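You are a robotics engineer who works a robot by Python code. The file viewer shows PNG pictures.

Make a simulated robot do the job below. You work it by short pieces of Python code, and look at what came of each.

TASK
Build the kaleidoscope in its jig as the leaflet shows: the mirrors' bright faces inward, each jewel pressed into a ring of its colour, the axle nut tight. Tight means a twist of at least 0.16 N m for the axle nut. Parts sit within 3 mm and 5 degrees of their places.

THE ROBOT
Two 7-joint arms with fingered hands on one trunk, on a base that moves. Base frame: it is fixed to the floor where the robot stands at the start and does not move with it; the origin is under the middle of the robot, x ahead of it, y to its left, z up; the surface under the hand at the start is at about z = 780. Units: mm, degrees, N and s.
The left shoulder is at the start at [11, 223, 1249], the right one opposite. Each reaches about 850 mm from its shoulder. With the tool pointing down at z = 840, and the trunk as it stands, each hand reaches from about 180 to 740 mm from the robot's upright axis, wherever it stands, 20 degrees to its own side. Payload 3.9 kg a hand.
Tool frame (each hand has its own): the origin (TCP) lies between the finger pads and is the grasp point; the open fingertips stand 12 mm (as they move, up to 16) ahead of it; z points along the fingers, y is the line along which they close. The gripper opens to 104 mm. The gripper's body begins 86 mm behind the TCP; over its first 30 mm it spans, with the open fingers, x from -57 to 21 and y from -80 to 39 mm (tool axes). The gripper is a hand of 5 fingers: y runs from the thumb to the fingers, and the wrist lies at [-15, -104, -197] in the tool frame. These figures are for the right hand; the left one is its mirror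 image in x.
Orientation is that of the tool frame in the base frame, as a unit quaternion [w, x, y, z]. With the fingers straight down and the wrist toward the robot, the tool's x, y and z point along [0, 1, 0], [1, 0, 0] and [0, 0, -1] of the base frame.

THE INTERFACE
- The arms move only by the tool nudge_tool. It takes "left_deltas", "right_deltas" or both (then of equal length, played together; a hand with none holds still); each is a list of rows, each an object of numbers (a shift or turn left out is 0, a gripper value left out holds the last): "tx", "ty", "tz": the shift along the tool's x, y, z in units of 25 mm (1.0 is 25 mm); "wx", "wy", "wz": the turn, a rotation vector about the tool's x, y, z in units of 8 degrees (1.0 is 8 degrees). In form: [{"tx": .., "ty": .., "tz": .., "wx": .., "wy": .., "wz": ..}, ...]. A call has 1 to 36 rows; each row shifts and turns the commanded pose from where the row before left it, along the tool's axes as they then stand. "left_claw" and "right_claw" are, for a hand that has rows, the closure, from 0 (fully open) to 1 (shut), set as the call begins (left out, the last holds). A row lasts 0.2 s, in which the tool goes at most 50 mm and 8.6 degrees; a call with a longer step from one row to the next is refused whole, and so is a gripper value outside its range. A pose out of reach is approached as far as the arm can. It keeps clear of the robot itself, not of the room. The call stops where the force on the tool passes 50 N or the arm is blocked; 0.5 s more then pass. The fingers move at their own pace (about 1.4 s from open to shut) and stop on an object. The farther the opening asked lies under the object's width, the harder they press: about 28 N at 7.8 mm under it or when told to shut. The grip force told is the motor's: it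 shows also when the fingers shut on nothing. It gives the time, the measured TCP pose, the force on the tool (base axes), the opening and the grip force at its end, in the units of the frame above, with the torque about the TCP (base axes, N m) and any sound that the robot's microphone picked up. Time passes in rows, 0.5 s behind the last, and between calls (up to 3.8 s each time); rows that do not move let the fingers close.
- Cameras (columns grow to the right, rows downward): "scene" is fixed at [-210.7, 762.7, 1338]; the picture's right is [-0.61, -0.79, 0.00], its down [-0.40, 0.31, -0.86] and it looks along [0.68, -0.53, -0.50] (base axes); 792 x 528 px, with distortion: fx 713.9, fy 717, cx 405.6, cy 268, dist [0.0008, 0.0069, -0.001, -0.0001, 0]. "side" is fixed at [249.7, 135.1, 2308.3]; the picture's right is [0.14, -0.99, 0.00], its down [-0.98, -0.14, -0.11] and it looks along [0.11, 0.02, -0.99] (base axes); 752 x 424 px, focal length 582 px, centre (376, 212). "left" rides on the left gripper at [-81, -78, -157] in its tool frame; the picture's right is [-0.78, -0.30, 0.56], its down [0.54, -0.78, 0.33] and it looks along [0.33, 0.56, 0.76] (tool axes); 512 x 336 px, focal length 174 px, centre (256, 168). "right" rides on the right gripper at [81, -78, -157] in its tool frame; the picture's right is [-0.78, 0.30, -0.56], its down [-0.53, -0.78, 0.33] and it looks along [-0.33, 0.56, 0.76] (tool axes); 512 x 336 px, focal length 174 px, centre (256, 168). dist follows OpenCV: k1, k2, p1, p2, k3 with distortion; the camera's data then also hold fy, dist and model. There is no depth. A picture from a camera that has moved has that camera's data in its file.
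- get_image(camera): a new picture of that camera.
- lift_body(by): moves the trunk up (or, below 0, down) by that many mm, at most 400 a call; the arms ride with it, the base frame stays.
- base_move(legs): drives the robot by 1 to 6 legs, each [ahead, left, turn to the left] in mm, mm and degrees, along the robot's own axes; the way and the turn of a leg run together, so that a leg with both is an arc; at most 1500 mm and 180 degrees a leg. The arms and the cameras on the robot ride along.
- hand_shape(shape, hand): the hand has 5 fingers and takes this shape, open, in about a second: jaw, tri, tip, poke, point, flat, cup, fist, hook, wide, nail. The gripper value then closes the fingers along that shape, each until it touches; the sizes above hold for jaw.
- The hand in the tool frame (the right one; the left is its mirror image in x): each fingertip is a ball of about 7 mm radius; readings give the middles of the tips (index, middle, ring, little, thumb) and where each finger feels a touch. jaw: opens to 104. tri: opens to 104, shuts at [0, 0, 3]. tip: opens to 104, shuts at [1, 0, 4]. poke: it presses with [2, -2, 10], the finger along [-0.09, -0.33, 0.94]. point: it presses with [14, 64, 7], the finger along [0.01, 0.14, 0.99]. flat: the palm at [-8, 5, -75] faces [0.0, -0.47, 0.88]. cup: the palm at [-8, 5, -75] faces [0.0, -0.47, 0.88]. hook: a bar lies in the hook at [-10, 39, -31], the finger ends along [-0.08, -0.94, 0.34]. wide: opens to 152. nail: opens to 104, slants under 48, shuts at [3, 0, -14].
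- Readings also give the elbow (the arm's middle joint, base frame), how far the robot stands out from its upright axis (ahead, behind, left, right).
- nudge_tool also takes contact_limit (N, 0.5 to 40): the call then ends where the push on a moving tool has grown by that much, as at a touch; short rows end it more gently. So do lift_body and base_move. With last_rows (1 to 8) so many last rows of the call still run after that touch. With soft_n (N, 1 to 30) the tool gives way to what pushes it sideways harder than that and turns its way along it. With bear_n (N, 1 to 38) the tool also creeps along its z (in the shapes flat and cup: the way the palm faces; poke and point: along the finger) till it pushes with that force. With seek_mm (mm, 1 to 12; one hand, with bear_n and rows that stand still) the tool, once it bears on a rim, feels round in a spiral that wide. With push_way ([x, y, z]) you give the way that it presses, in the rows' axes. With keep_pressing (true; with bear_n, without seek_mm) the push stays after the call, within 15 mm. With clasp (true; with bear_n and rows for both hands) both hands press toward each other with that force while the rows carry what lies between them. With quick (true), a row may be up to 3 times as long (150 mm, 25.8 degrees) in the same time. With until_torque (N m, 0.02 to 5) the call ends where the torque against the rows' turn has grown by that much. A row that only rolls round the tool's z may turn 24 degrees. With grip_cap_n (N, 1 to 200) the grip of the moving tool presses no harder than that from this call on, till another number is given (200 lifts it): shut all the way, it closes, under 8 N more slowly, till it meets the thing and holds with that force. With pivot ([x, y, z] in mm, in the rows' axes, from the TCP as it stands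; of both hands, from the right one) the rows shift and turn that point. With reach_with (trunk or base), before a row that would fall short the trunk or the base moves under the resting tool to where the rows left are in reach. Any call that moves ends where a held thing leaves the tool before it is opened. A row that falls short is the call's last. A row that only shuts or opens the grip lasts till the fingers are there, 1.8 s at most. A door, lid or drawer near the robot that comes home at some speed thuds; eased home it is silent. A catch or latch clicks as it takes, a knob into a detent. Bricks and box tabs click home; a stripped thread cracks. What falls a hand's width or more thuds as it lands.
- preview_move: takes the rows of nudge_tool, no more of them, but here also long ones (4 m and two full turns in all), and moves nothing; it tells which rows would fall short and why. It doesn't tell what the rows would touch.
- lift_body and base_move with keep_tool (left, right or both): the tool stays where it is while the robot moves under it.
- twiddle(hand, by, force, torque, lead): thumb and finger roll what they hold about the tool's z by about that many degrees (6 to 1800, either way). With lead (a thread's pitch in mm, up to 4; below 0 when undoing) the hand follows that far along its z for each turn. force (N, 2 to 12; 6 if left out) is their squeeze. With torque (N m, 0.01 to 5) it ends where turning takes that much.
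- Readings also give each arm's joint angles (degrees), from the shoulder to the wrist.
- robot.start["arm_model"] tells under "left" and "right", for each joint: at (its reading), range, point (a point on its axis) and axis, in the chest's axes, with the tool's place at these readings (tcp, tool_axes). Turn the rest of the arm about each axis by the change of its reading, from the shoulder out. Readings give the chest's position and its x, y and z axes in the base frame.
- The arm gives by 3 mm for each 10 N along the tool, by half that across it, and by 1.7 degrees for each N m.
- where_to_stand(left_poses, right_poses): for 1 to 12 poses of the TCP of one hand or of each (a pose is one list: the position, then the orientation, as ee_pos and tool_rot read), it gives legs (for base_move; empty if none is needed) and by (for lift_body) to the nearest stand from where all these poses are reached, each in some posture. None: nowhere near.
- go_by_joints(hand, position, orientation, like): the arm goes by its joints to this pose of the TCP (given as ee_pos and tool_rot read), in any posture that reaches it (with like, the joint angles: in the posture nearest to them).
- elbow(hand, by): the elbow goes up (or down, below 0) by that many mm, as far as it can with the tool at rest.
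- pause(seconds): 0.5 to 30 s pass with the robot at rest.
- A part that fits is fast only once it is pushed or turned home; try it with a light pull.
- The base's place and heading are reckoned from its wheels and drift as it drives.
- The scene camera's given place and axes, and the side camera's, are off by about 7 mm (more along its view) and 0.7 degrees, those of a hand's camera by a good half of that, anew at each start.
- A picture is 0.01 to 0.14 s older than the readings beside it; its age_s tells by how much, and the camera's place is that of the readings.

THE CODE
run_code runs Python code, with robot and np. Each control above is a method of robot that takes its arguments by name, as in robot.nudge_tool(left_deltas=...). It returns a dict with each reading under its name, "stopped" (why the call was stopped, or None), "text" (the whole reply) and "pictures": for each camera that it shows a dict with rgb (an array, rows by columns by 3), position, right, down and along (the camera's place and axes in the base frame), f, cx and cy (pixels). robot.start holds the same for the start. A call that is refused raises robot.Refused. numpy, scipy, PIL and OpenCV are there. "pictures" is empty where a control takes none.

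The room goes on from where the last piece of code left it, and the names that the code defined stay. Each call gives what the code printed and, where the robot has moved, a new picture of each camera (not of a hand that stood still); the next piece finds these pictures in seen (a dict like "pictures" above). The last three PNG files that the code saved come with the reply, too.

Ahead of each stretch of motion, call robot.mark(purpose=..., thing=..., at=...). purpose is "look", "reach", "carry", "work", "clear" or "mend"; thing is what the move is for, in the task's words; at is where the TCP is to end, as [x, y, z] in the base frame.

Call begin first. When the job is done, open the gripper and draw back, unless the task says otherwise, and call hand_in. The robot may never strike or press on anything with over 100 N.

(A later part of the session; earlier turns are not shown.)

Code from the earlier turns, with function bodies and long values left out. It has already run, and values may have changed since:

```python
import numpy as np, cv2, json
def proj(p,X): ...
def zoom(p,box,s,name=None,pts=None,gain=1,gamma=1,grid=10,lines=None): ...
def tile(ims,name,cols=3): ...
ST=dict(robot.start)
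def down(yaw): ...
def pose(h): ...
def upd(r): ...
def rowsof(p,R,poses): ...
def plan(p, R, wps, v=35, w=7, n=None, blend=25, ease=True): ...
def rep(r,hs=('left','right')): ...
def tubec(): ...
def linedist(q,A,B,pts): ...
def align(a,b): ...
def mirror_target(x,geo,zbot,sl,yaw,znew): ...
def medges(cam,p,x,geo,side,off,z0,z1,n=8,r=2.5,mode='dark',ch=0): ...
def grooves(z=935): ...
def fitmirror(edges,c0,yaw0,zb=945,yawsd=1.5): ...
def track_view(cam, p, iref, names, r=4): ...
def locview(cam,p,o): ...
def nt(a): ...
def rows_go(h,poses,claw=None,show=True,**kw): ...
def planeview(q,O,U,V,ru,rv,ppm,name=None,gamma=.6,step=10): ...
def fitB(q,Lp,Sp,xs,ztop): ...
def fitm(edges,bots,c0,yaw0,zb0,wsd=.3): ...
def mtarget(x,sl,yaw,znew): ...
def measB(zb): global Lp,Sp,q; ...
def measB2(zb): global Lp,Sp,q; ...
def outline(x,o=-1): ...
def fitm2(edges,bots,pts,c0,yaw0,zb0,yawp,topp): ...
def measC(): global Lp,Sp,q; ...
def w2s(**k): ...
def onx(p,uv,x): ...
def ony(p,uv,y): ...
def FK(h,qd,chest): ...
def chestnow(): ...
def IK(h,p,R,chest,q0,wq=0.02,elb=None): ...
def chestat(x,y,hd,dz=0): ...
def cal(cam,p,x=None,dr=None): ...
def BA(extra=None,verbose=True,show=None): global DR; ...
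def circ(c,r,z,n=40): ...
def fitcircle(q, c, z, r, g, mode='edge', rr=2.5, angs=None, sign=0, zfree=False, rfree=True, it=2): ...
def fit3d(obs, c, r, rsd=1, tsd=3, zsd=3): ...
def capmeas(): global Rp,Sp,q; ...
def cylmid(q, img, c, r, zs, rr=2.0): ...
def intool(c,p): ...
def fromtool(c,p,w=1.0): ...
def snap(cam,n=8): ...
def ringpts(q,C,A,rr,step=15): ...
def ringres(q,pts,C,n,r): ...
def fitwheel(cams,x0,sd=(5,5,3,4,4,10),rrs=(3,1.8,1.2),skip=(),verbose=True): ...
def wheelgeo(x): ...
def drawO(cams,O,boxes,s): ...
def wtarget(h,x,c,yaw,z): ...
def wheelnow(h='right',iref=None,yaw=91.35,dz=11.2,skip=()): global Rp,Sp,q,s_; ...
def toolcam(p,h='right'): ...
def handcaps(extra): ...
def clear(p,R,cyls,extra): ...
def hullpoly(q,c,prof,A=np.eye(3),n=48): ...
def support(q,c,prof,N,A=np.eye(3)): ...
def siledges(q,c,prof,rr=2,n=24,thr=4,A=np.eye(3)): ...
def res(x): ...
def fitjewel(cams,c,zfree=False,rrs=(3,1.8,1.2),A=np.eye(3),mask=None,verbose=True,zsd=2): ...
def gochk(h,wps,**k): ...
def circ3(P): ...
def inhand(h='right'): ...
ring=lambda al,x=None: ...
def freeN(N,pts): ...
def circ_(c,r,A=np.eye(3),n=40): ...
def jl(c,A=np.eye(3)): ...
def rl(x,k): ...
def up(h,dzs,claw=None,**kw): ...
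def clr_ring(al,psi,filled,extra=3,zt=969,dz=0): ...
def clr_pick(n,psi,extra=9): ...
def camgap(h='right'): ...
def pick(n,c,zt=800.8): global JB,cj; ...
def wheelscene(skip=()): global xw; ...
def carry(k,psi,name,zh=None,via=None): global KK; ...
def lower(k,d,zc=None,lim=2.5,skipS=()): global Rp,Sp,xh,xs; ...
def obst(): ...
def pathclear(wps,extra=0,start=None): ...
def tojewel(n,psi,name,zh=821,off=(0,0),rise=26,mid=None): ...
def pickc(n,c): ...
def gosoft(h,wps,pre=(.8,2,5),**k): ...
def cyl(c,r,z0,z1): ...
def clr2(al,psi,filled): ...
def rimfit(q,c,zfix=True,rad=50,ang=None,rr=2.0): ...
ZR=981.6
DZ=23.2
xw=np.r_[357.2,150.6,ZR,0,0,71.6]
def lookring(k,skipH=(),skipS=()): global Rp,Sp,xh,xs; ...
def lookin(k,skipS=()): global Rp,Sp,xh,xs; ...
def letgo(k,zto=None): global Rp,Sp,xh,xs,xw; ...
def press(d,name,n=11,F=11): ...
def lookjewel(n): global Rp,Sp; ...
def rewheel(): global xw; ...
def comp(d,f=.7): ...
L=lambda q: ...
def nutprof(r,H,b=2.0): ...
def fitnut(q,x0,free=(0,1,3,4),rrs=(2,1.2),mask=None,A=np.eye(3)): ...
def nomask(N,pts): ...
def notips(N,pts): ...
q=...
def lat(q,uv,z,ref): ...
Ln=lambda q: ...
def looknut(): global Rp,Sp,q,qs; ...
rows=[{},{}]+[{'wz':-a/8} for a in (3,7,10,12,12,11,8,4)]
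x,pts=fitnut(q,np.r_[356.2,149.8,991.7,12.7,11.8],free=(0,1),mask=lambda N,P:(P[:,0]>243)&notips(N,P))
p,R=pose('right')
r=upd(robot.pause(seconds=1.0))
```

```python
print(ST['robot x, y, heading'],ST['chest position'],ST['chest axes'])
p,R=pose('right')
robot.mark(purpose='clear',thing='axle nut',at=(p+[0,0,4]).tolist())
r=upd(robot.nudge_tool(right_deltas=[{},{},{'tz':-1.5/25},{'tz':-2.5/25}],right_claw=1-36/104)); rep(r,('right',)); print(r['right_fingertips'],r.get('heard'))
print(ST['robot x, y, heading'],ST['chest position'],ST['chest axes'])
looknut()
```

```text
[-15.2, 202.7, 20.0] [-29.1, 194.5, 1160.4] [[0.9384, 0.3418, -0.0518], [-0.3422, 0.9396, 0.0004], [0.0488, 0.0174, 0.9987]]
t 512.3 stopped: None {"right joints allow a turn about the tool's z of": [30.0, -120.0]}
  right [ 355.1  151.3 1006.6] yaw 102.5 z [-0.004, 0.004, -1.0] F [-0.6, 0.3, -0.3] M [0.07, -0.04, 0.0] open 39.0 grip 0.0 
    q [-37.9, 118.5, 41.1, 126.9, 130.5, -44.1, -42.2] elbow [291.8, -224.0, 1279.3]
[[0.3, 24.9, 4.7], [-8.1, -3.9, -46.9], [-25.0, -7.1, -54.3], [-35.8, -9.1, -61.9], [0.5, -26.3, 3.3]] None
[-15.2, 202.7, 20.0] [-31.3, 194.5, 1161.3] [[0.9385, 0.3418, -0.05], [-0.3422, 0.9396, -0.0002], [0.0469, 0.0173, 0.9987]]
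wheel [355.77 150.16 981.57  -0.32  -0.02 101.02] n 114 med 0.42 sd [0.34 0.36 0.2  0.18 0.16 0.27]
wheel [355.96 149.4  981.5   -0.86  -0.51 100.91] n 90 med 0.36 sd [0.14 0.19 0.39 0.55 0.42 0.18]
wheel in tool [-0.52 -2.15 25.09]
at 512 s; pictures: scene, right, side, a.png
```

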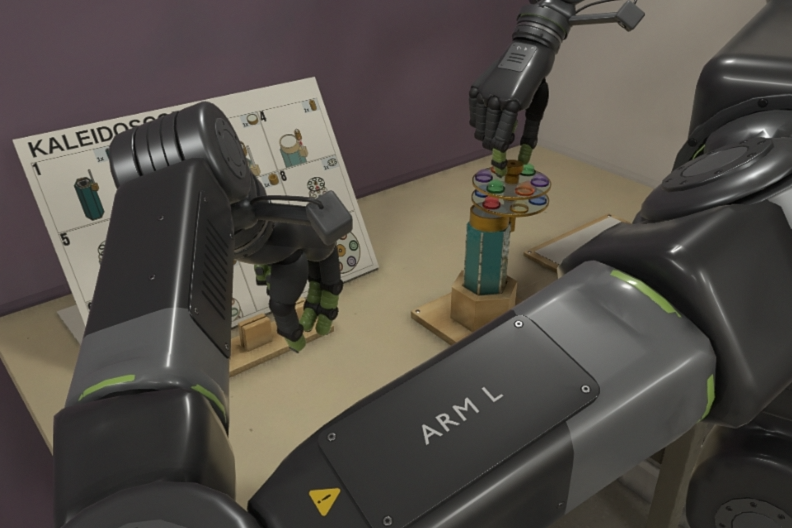

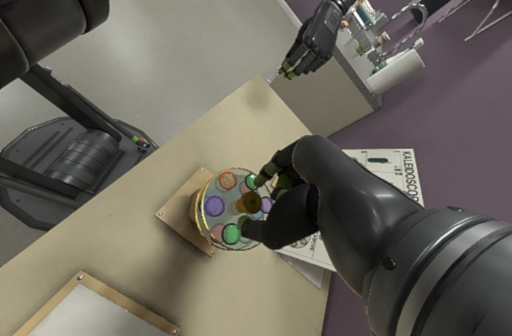

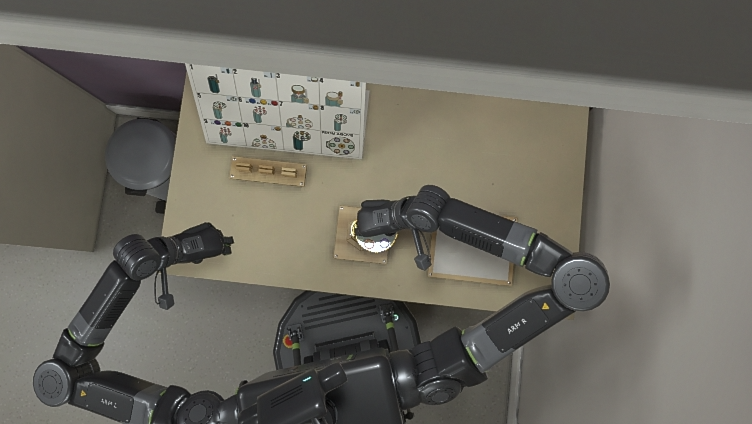

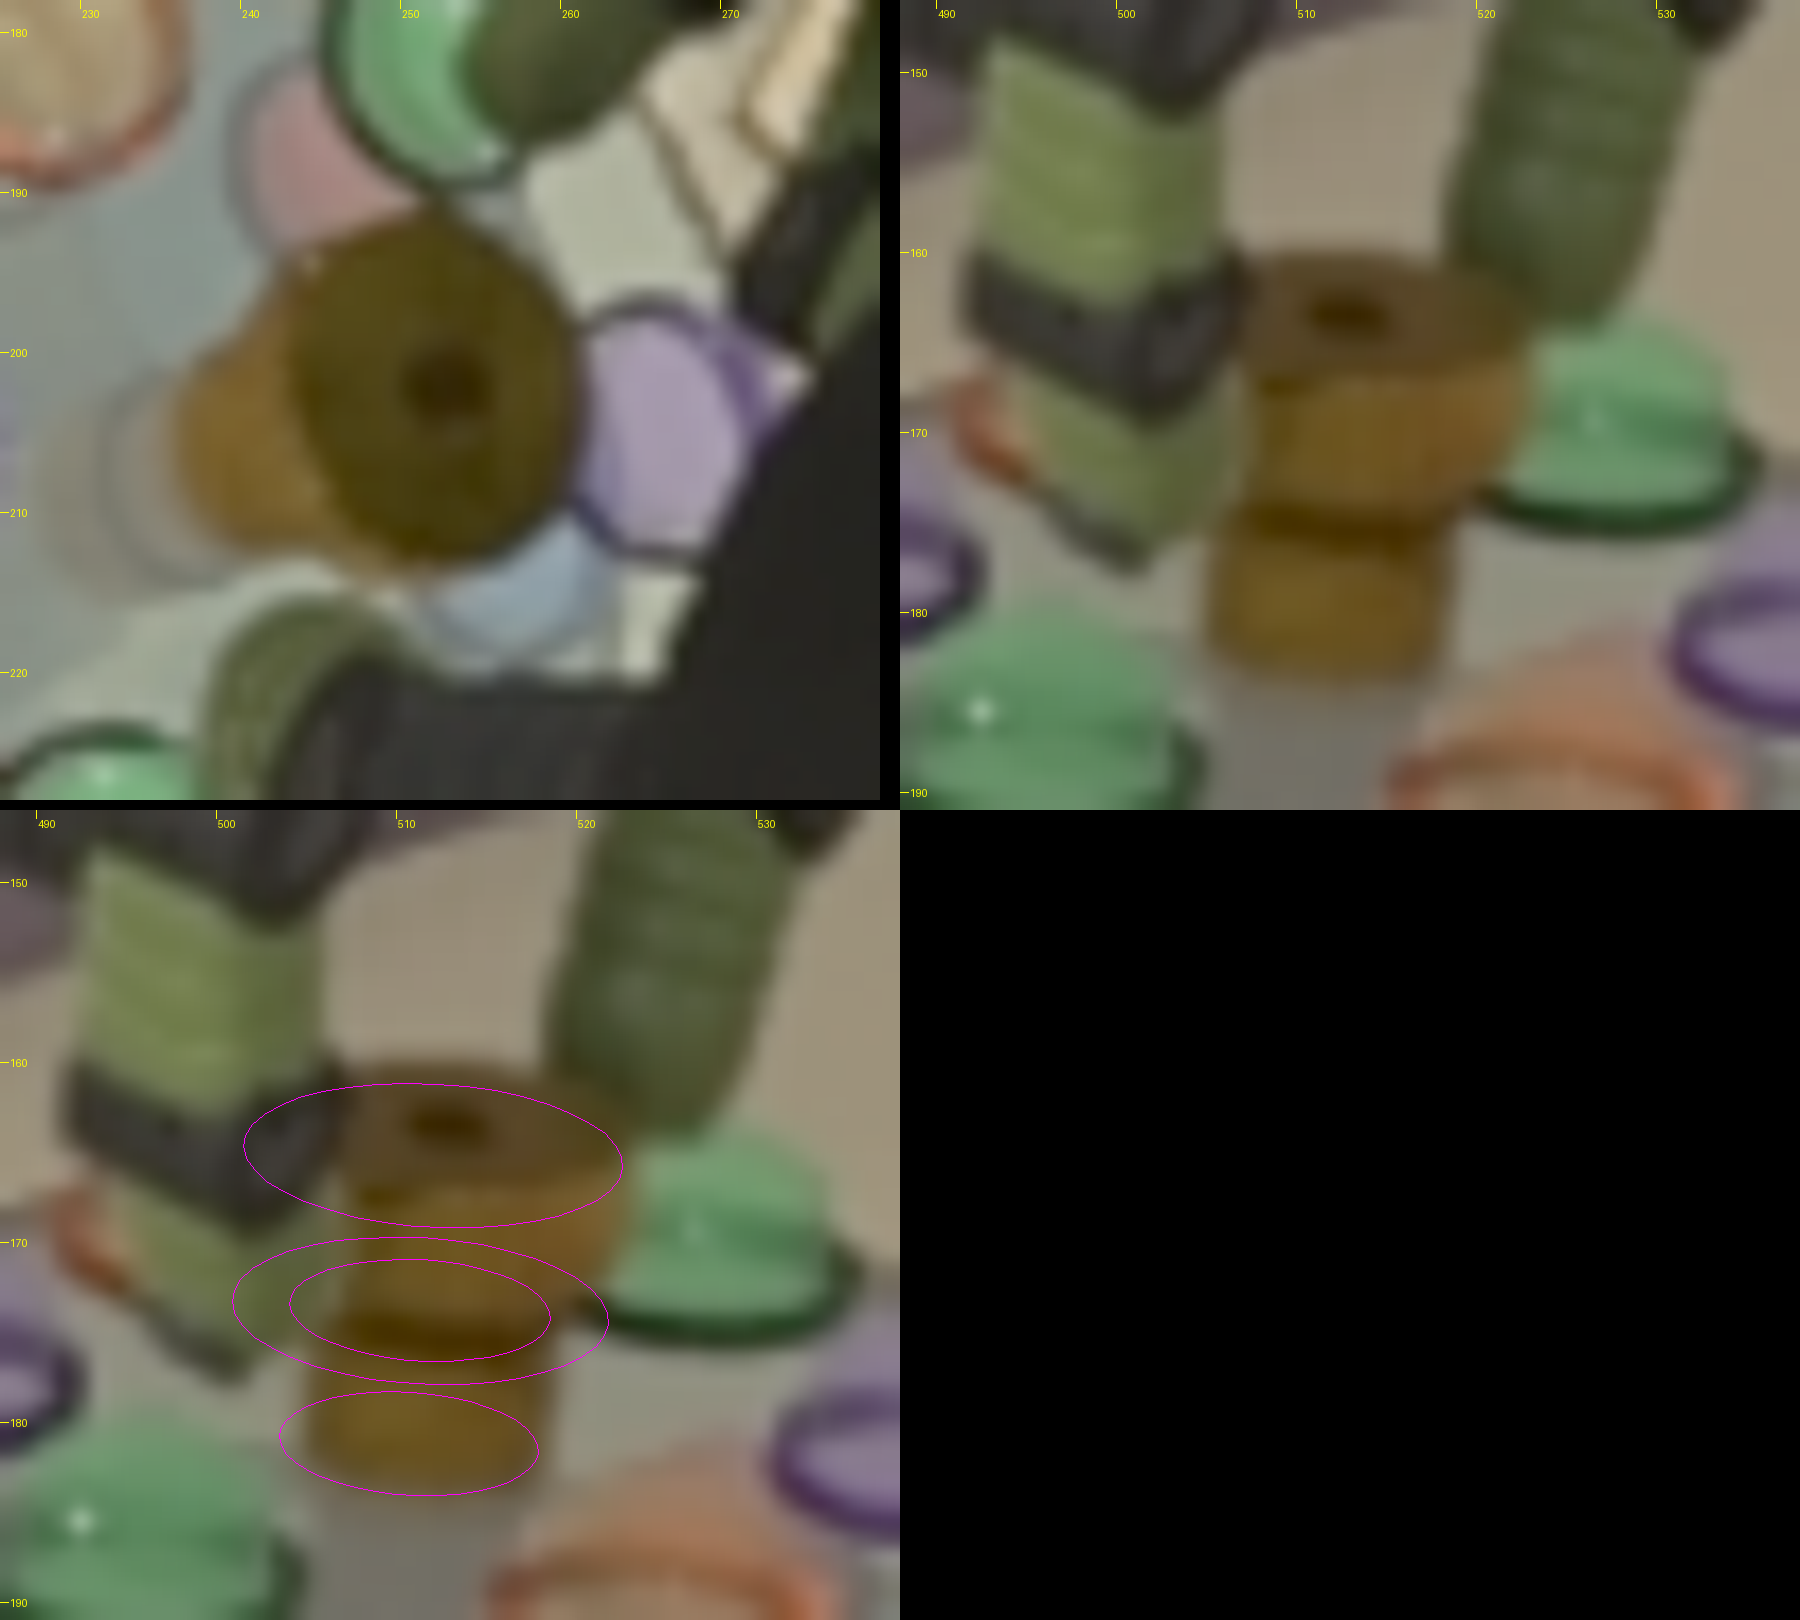

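```python
p,R=pose('right')
robot.mark(purpose='mend',thing='wheel 2',at=[355.8,150.3,1001])
rows=[{'tx':-.6/25,'ty':-.8/25,'tz':.5/25},{'tz':1.2/25},{'tz':1.3/25},{'tz':1.2/25},{'tz':.9/25},{'tz':.6/25}]
r=upd(robot.nudge_tool(right_deltas=rows,right_claw=1-56/104,contact_limit=2.0)); rep(r,('right',)); print(r['right_fingertips'],r.get('heard'))
looknut()
```

```text
t 513.8 stopped: stopped in row 5 (right hand): the force on the tool changed by as much as was asked; the commanded pose now lies on the row's line, as far along as the tool got {'right_touch': [[-0.7, 39.1, 11.6], None, None, None, [2.6, -39.8, 12.4]], "right joints allow a turn about the tool's z of": [30.0, -120.0], 'stopped in row 5 (right hand)': "the force on the tool changed by as much as was asked; the commanded pose now lies on the row's line, as far along as the tool got"}
  right [ 356.   150.2 1004.2] yaw 102.5 z [-0.006, 0.001, -1.0] F [-0.4, 0.4, 0.6] M [-0.03, 0.0, 0.01] open 59.0 grip 0.1 
    q [-38.2, 118.5, 40.9, 126.8, 130.3, -44.0, -42.4] elbow [291.4, -224.5, 1275.9]
[[-0.2, 35.3, 3.7], [-8.1, -3.9, -46.9], [-25.0, -7.1, -54.3], [-35.8, -9.1, -61.9], [0.3, -36.6, 3.9]] None
wheel [355.93 150.07 981.59  -0.28  -0.46 101.36] n 104 med 0.36 sd [0.33 0.35 0.19 0.19 0.15 0.29]
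wheel [356.23 149.05 981.48  -0.75  -0.7  101.04] n 91 med 0.36 sd [0.14 0.2  0.4  0.51 0.42 0.17]
wheel in tool [-0.11 -1.23 22.72]
at 514 s; pictures: scene, right, side, a.png
```

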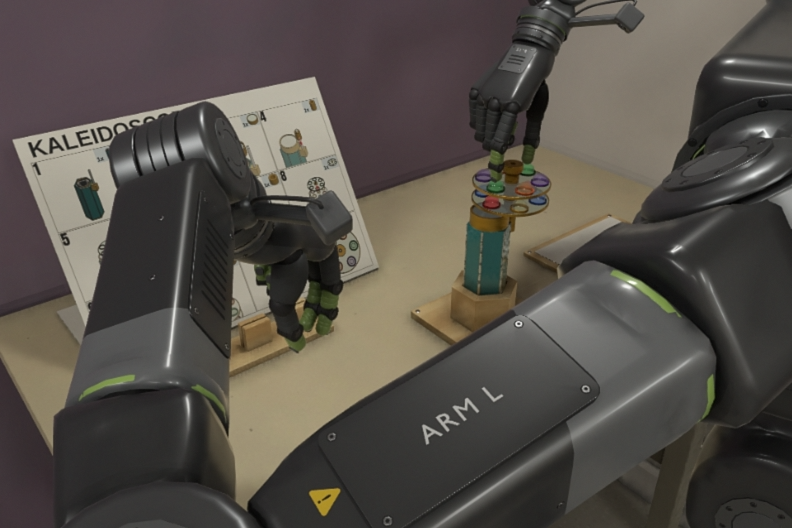

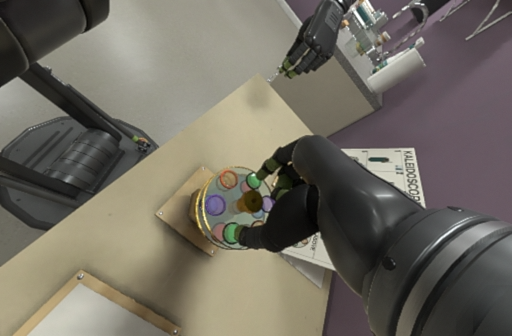

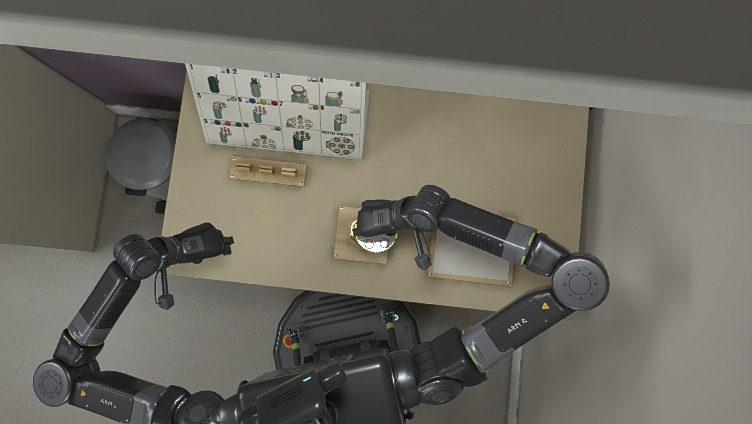

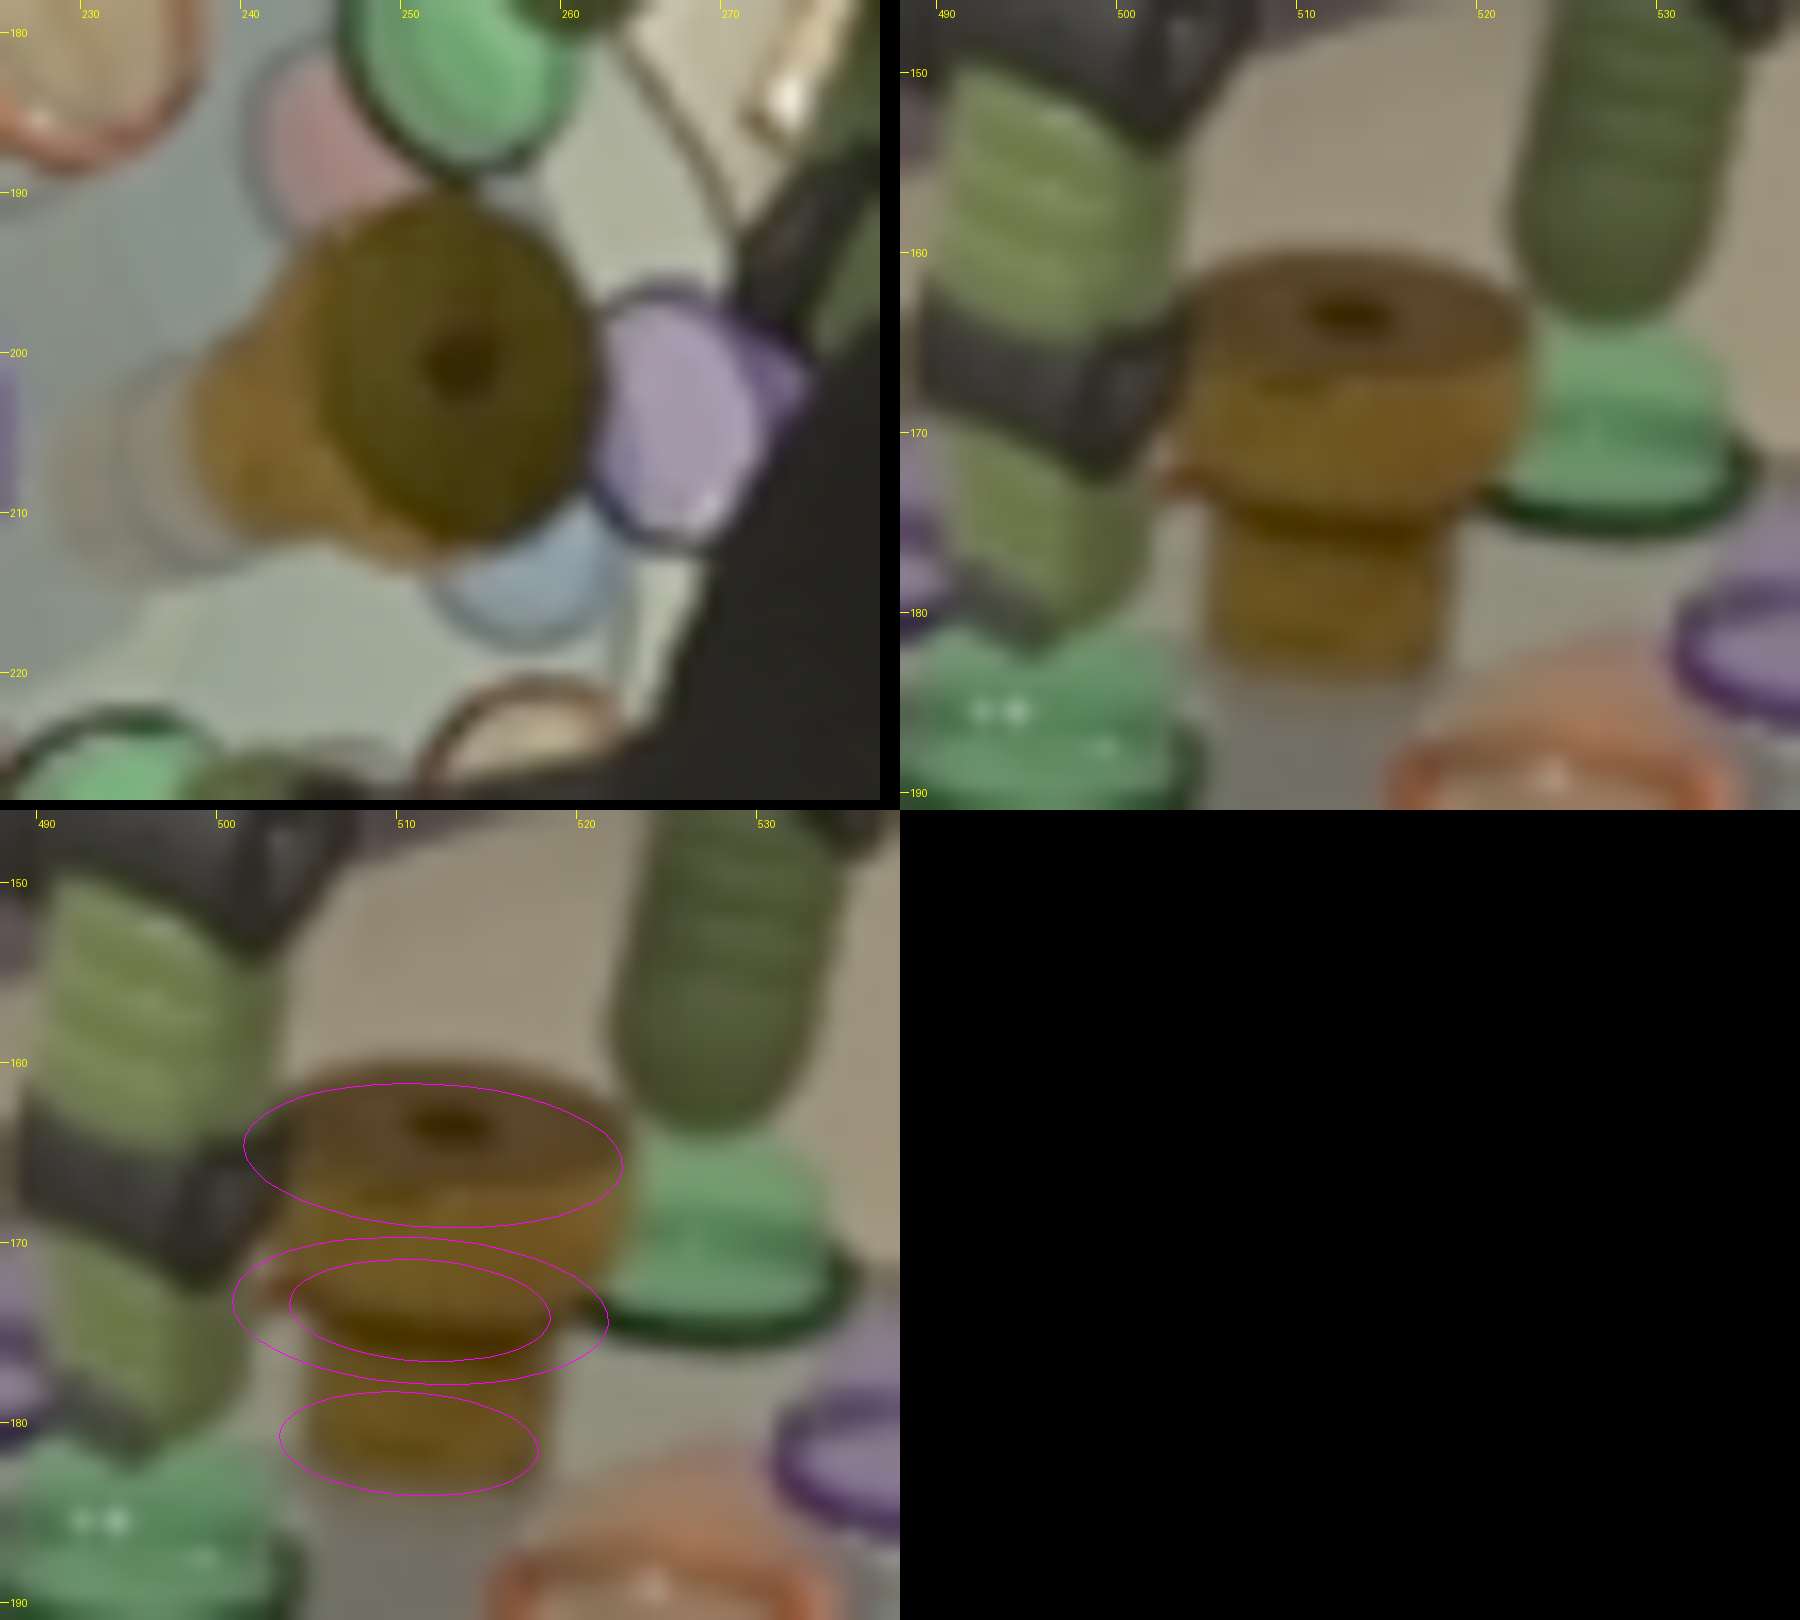

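```python
rows=[{'tz':.5/25,'wz':1/8},{'wz':2.5/8},{'wz':3/8},{'wz':2.5/8},{'wz':1/8}]
r=upd(robot.nudge_tool(right_deltas=rows,pivot=[0,-.7,0])); rep(r,('right',)); print(r['right_fingertips'],r.get('heard'))
xw[5]=93
looknut()
```

```text
t 515.4 stopped: None {'right_touch': [[0.4, 39.7, 11.0], None, None, None, [1.5, -40.8, 11.6]], "right joints allow a turn about the tool's z of": [20.0, -130.0]}
  right [ 355.9  150.1 1002.2] yaw 92.6 z [-0.002, 0.006, -1.0] F [0.5, 0.6, 2.6] M [-0.02, 0.01, -0.01] open 59.0 grip 0.1 
    q [-32.6, 118.2, 35.2, 130.7, 123.1, -38.0, -28.3] elbow [283.5, -227.5, 1286.8]
[[-0.9, 35.0, 4.2], [-8.1, -3.9, -46.9], [-25.0, -7.1, -54.3], [-35.8, -9.1, -61.9], [0.1, -36.9, 3.0]] None
wheel [355.83 149.53 981.58  -0.98  -1.05  92.41] n 109 med 0.65 sd [0.35 0.37 0.2  0.19 0.17 0.32]
wheel [357.36 148.69 980.33  -0.7   -1.48  92.23] n 95 med 0.52 sd [0.23 0.23 0.55 0.58 0.5  0.17]
wheel in tool [-1.43 -1.61 21.86]
at 515 s; pictures: scene, right, side, a.png
```

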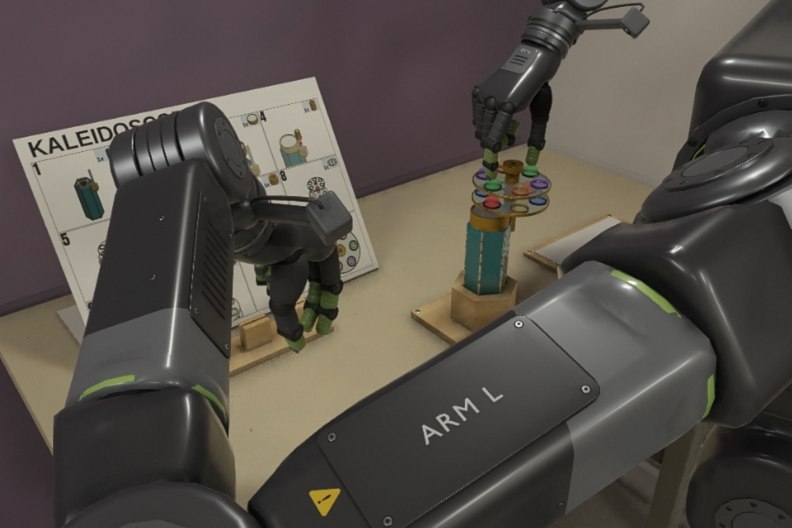

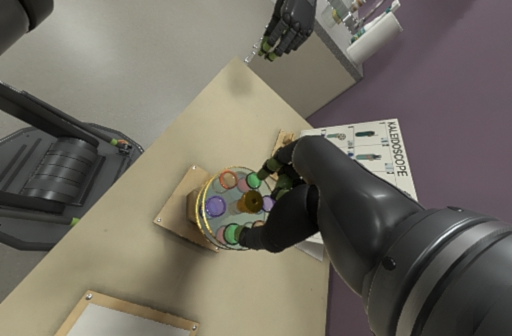

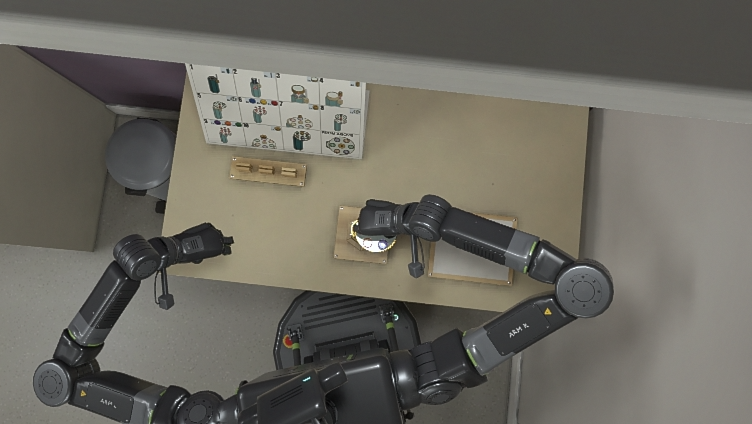

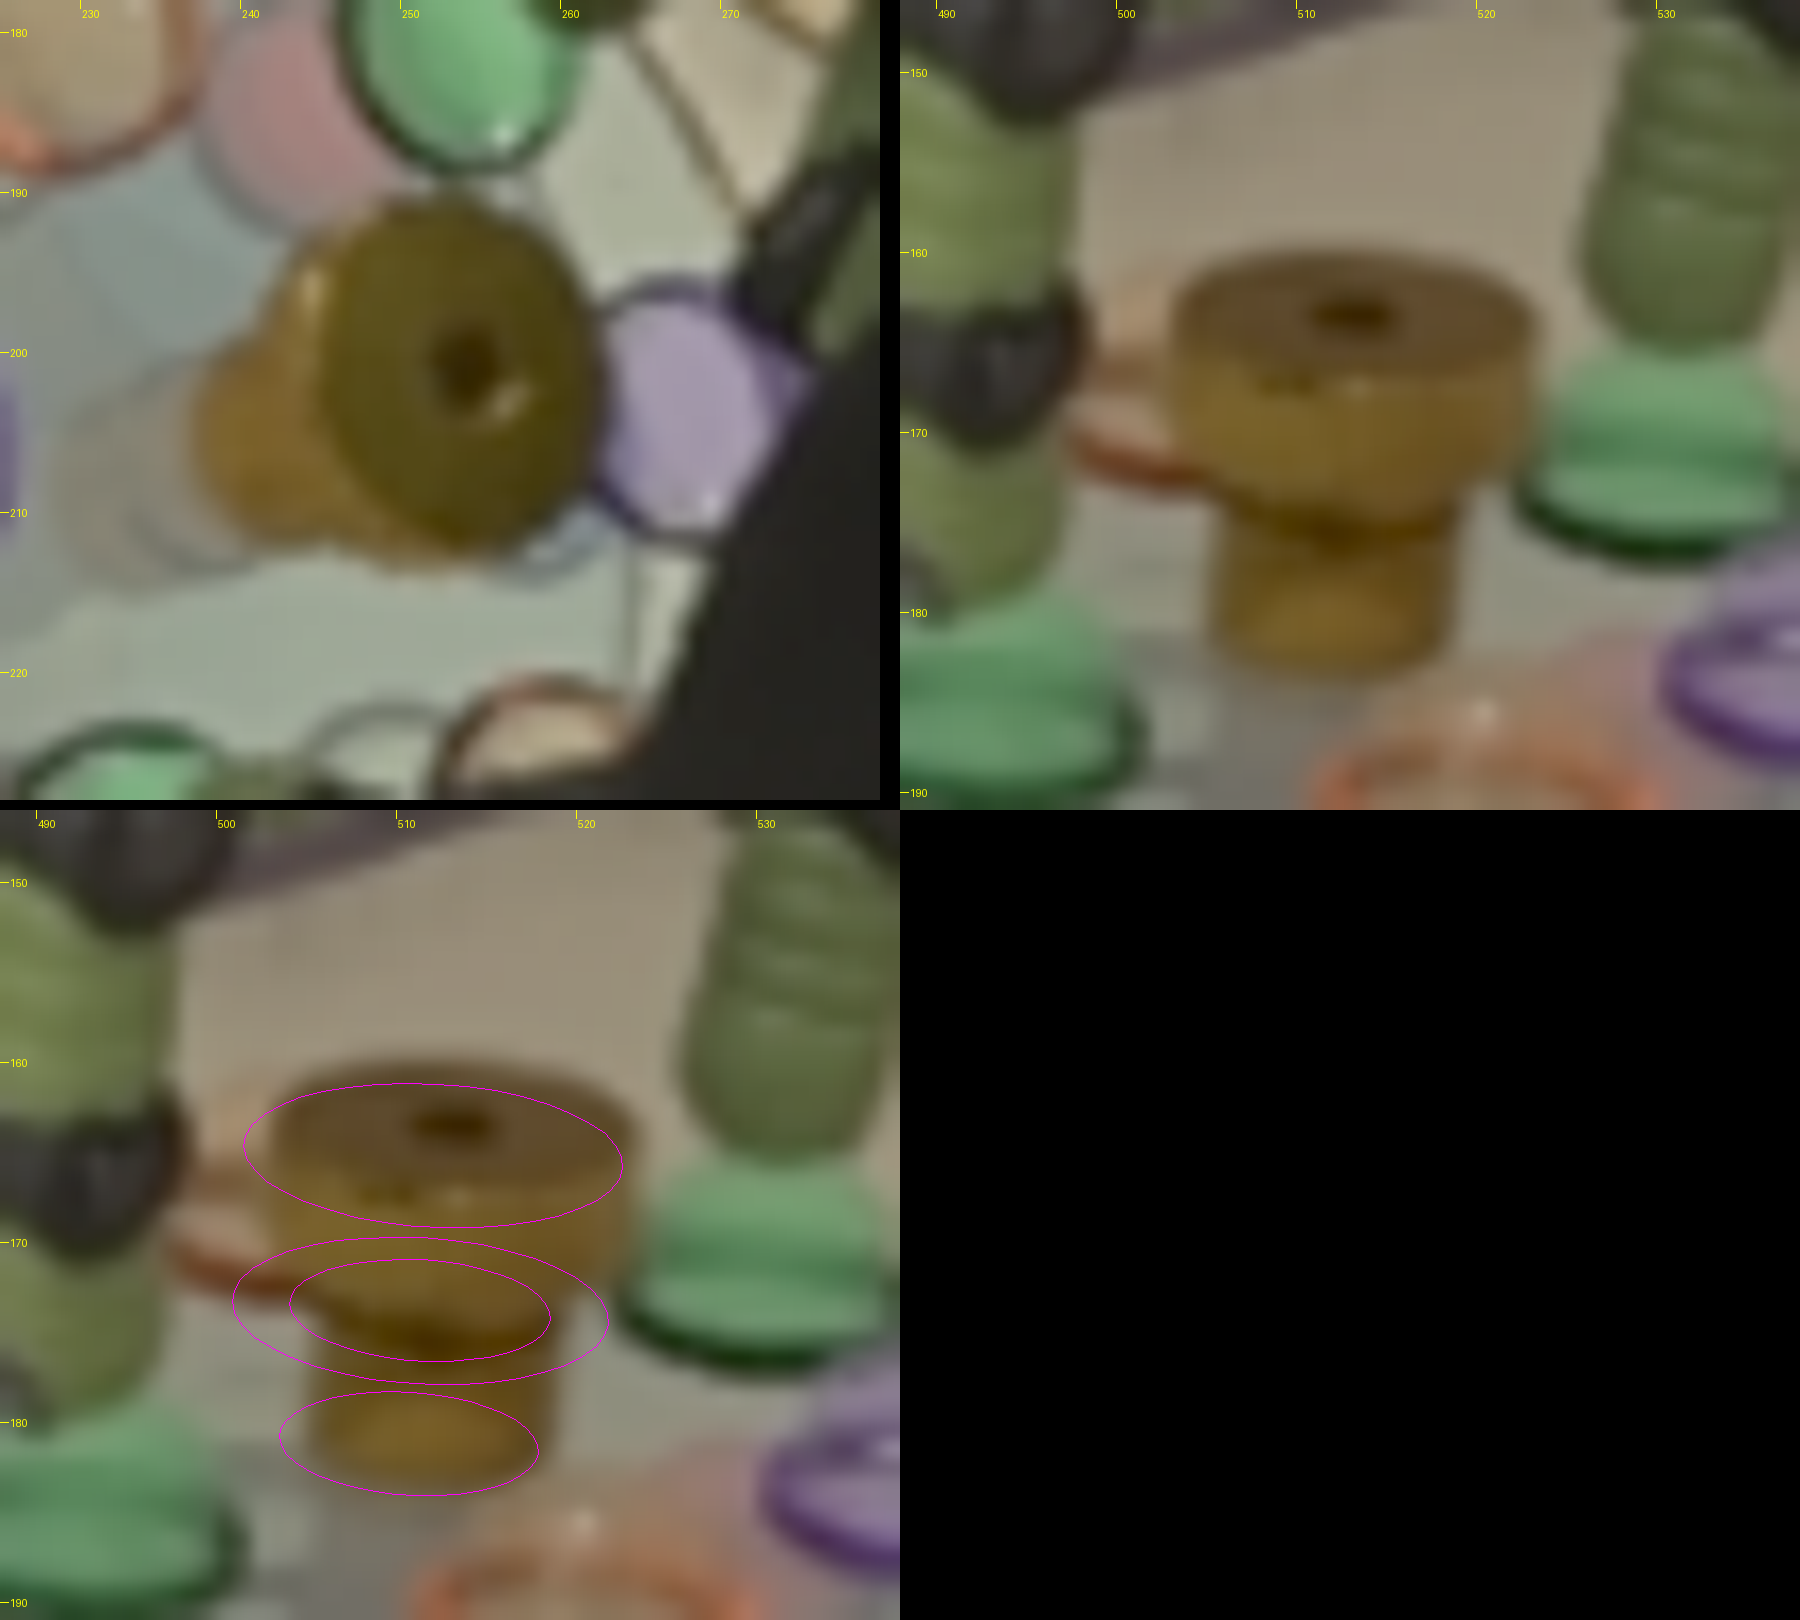

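```python
p,R=pose('right')
ps=[(p+[0,0,z],R) for z in (3,9)]; ps+=plan(ps[-1][0],R,[(p+[0,0,55],R),(np.array([410,-70,1060.]),down(55))],v=32,w=6,blend=25)
rows=rowsof(p,R,ps); pv=robot.preview_move(right_deltas=rows)['text']; print(len(rows),pv[:100])
assert pv.startswith('every row')
robot.mark(purpose='clear',thing='kaleidoscope',at=[410,-70,1060])
r=upd(robot.nudge_tool(right_deltas=rows,left_deltas=[{} for _ in rows],right_claw=0.0,left_claw=0.0)); rep(r); print(r.get('heard'))
Sp=snap('scene',24); Rp=snap('right',12); Lp=snap('left',12); Dp=snap('side',12); qs=cal('scene',Sp)
x2,_=fitwheel([qs],np.r_[356,150,ZR,0,0,92],sd=(1,1,.5,2,2,4))
x1,_=fitwheel([qs],np.r_[356,150,ZR-DZ,0,0,93],sd=(1,1,.5,2,2,4),skip=(4,5))
zoom(Sp,(405,145,565,350),6,'a.png',gamma=.8,grid=20)
u,v=proj(cal('right',Rp),[356,165,930])[0]; u2,v2=proj(cal('left',Lp),[356,165,920])[0]
tile([zoom(Rp,(u-60,v-60,u+60,v+60),7,gamma=.85,grid=20),zoom(Lp,(u2-60,max(v2-60,0),u2+60,max(v2-60,0)+120),7,grid=20)],'b.png')
zoom(Dp,(325,195,415,275),10,'c.png')
```

```text
13 every row is in reach
right fingertips at the last pose, as now bent (base frame): [[431.0, -40.0, 1
t 519.1 stopped: None {"left joints allow a turn about the tool's z of": [170.0, -170.0], "right joints allow a turn about the tool's z of": [190.0, -170.0]}
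  left [258.9 508.7 961.6] yaw -62.5 z [-0.001, -0.004, -1.0] F [0.0, 0.7, 0.5] M [0.01, 0.0, 0.02] open 97.3 grip 0.1 
    q [59.7, 64.5, -50.7, 119.6, 102.7, -72.9, -33.6] elbow [-43.9, 735.6, 1088.7]
  right [ 408.9  -68.3 1059.3] yaw 55.0 z [-0.001, 0.003, -1.0] F [-0.3, -0.1, -0.4] M [-0.04, -0.01, -0.03] open 93.4 grip 0.1 
    q [-6.3, 67.5, 48.2, 123.0, 98.0, -97.1, -9.8] elbow [185.7, -292.8, 1049.5]
None
wheel [356.12 150.22 981.38  -0.23  -0.02  92.64] n 113 med 0.46 sd [0.59 0.63 0.37 0.19 0.16 0.35]
wheel [356.43 149.02 958.55  -0.54   0.78  92.92] n 80 med 0.44 sd [0.71 0.81 0.47 0.38 0.23 0.36]
at 540 s; pictures: scene, right, left, side, a.png, b.png, c.png
```

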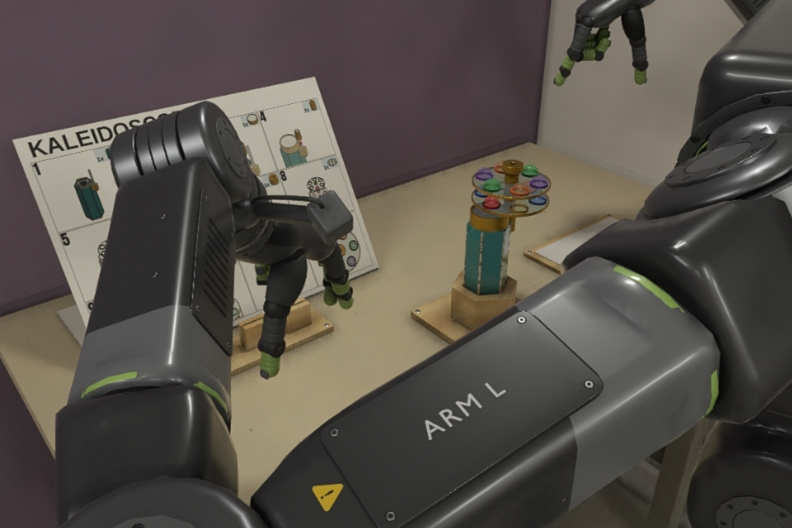

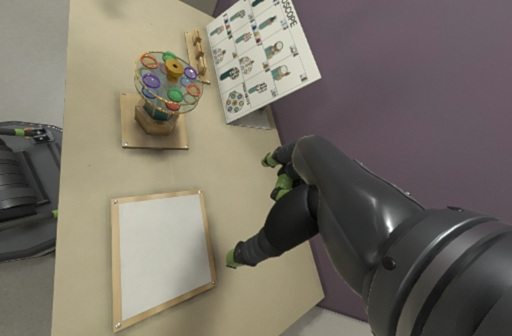

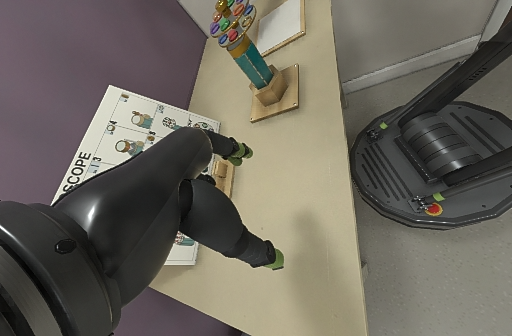

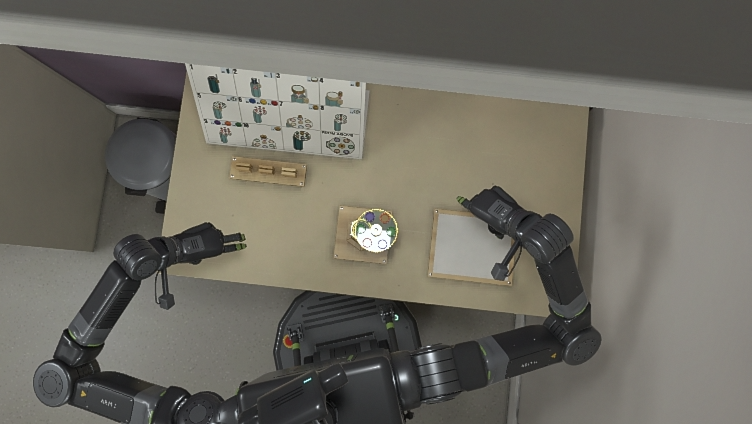

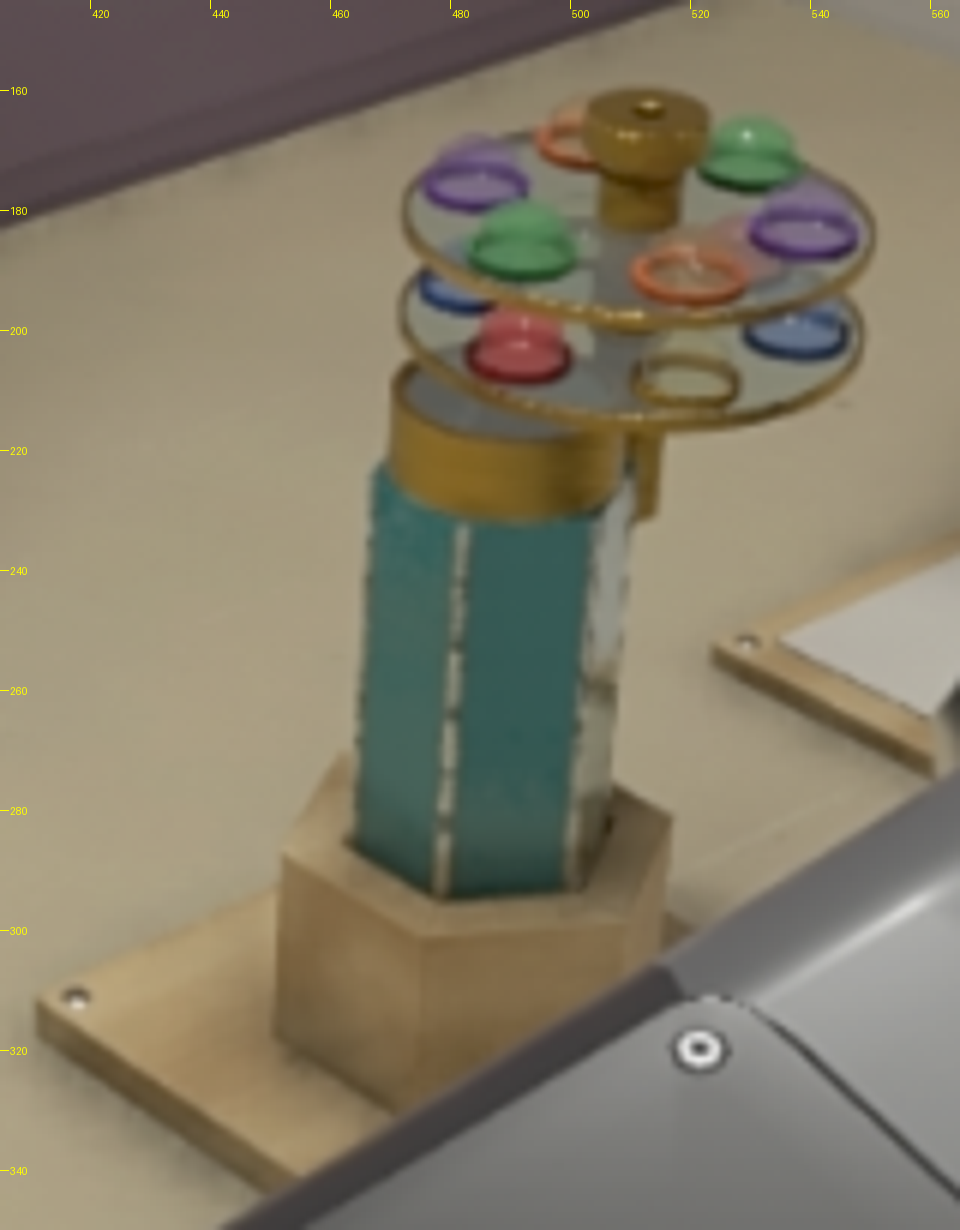

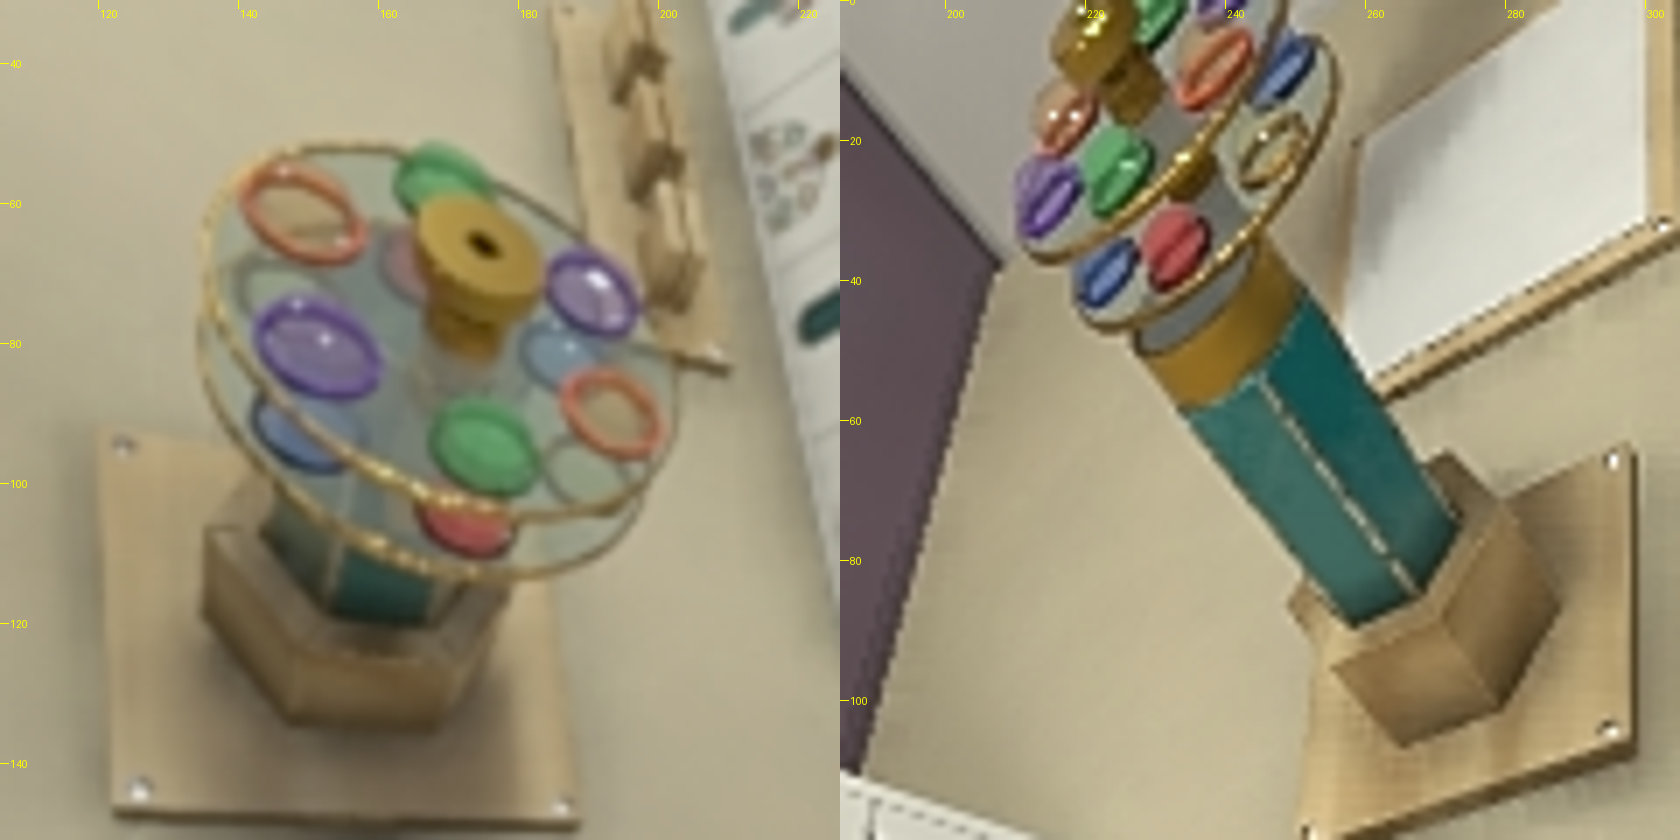

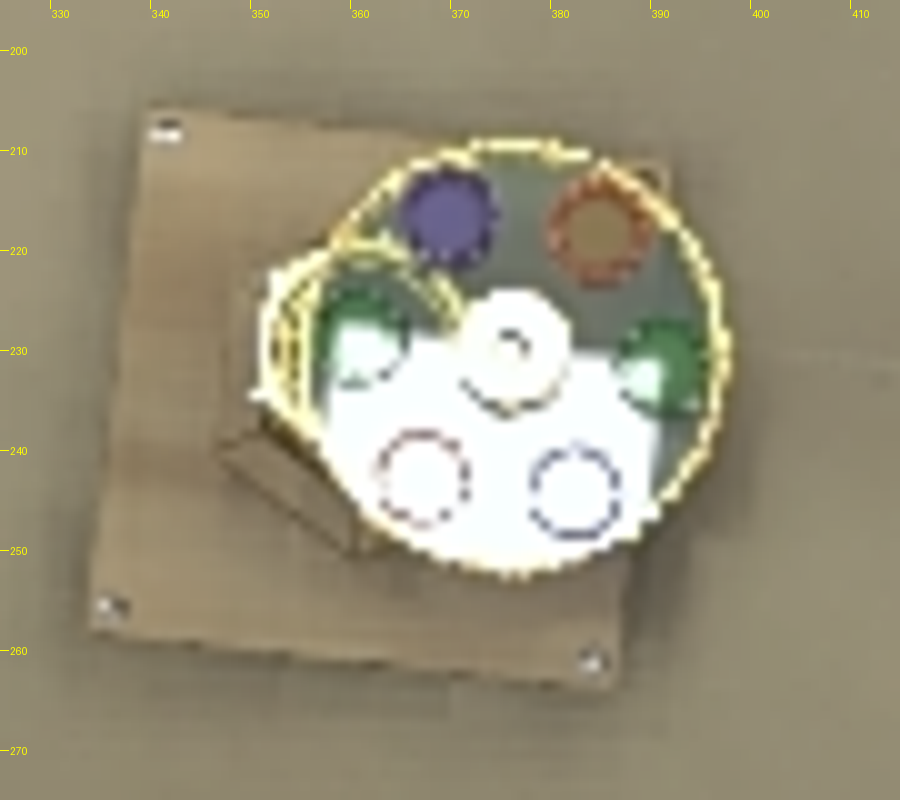

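Request:
hand_in()

```text
Handed in.
```

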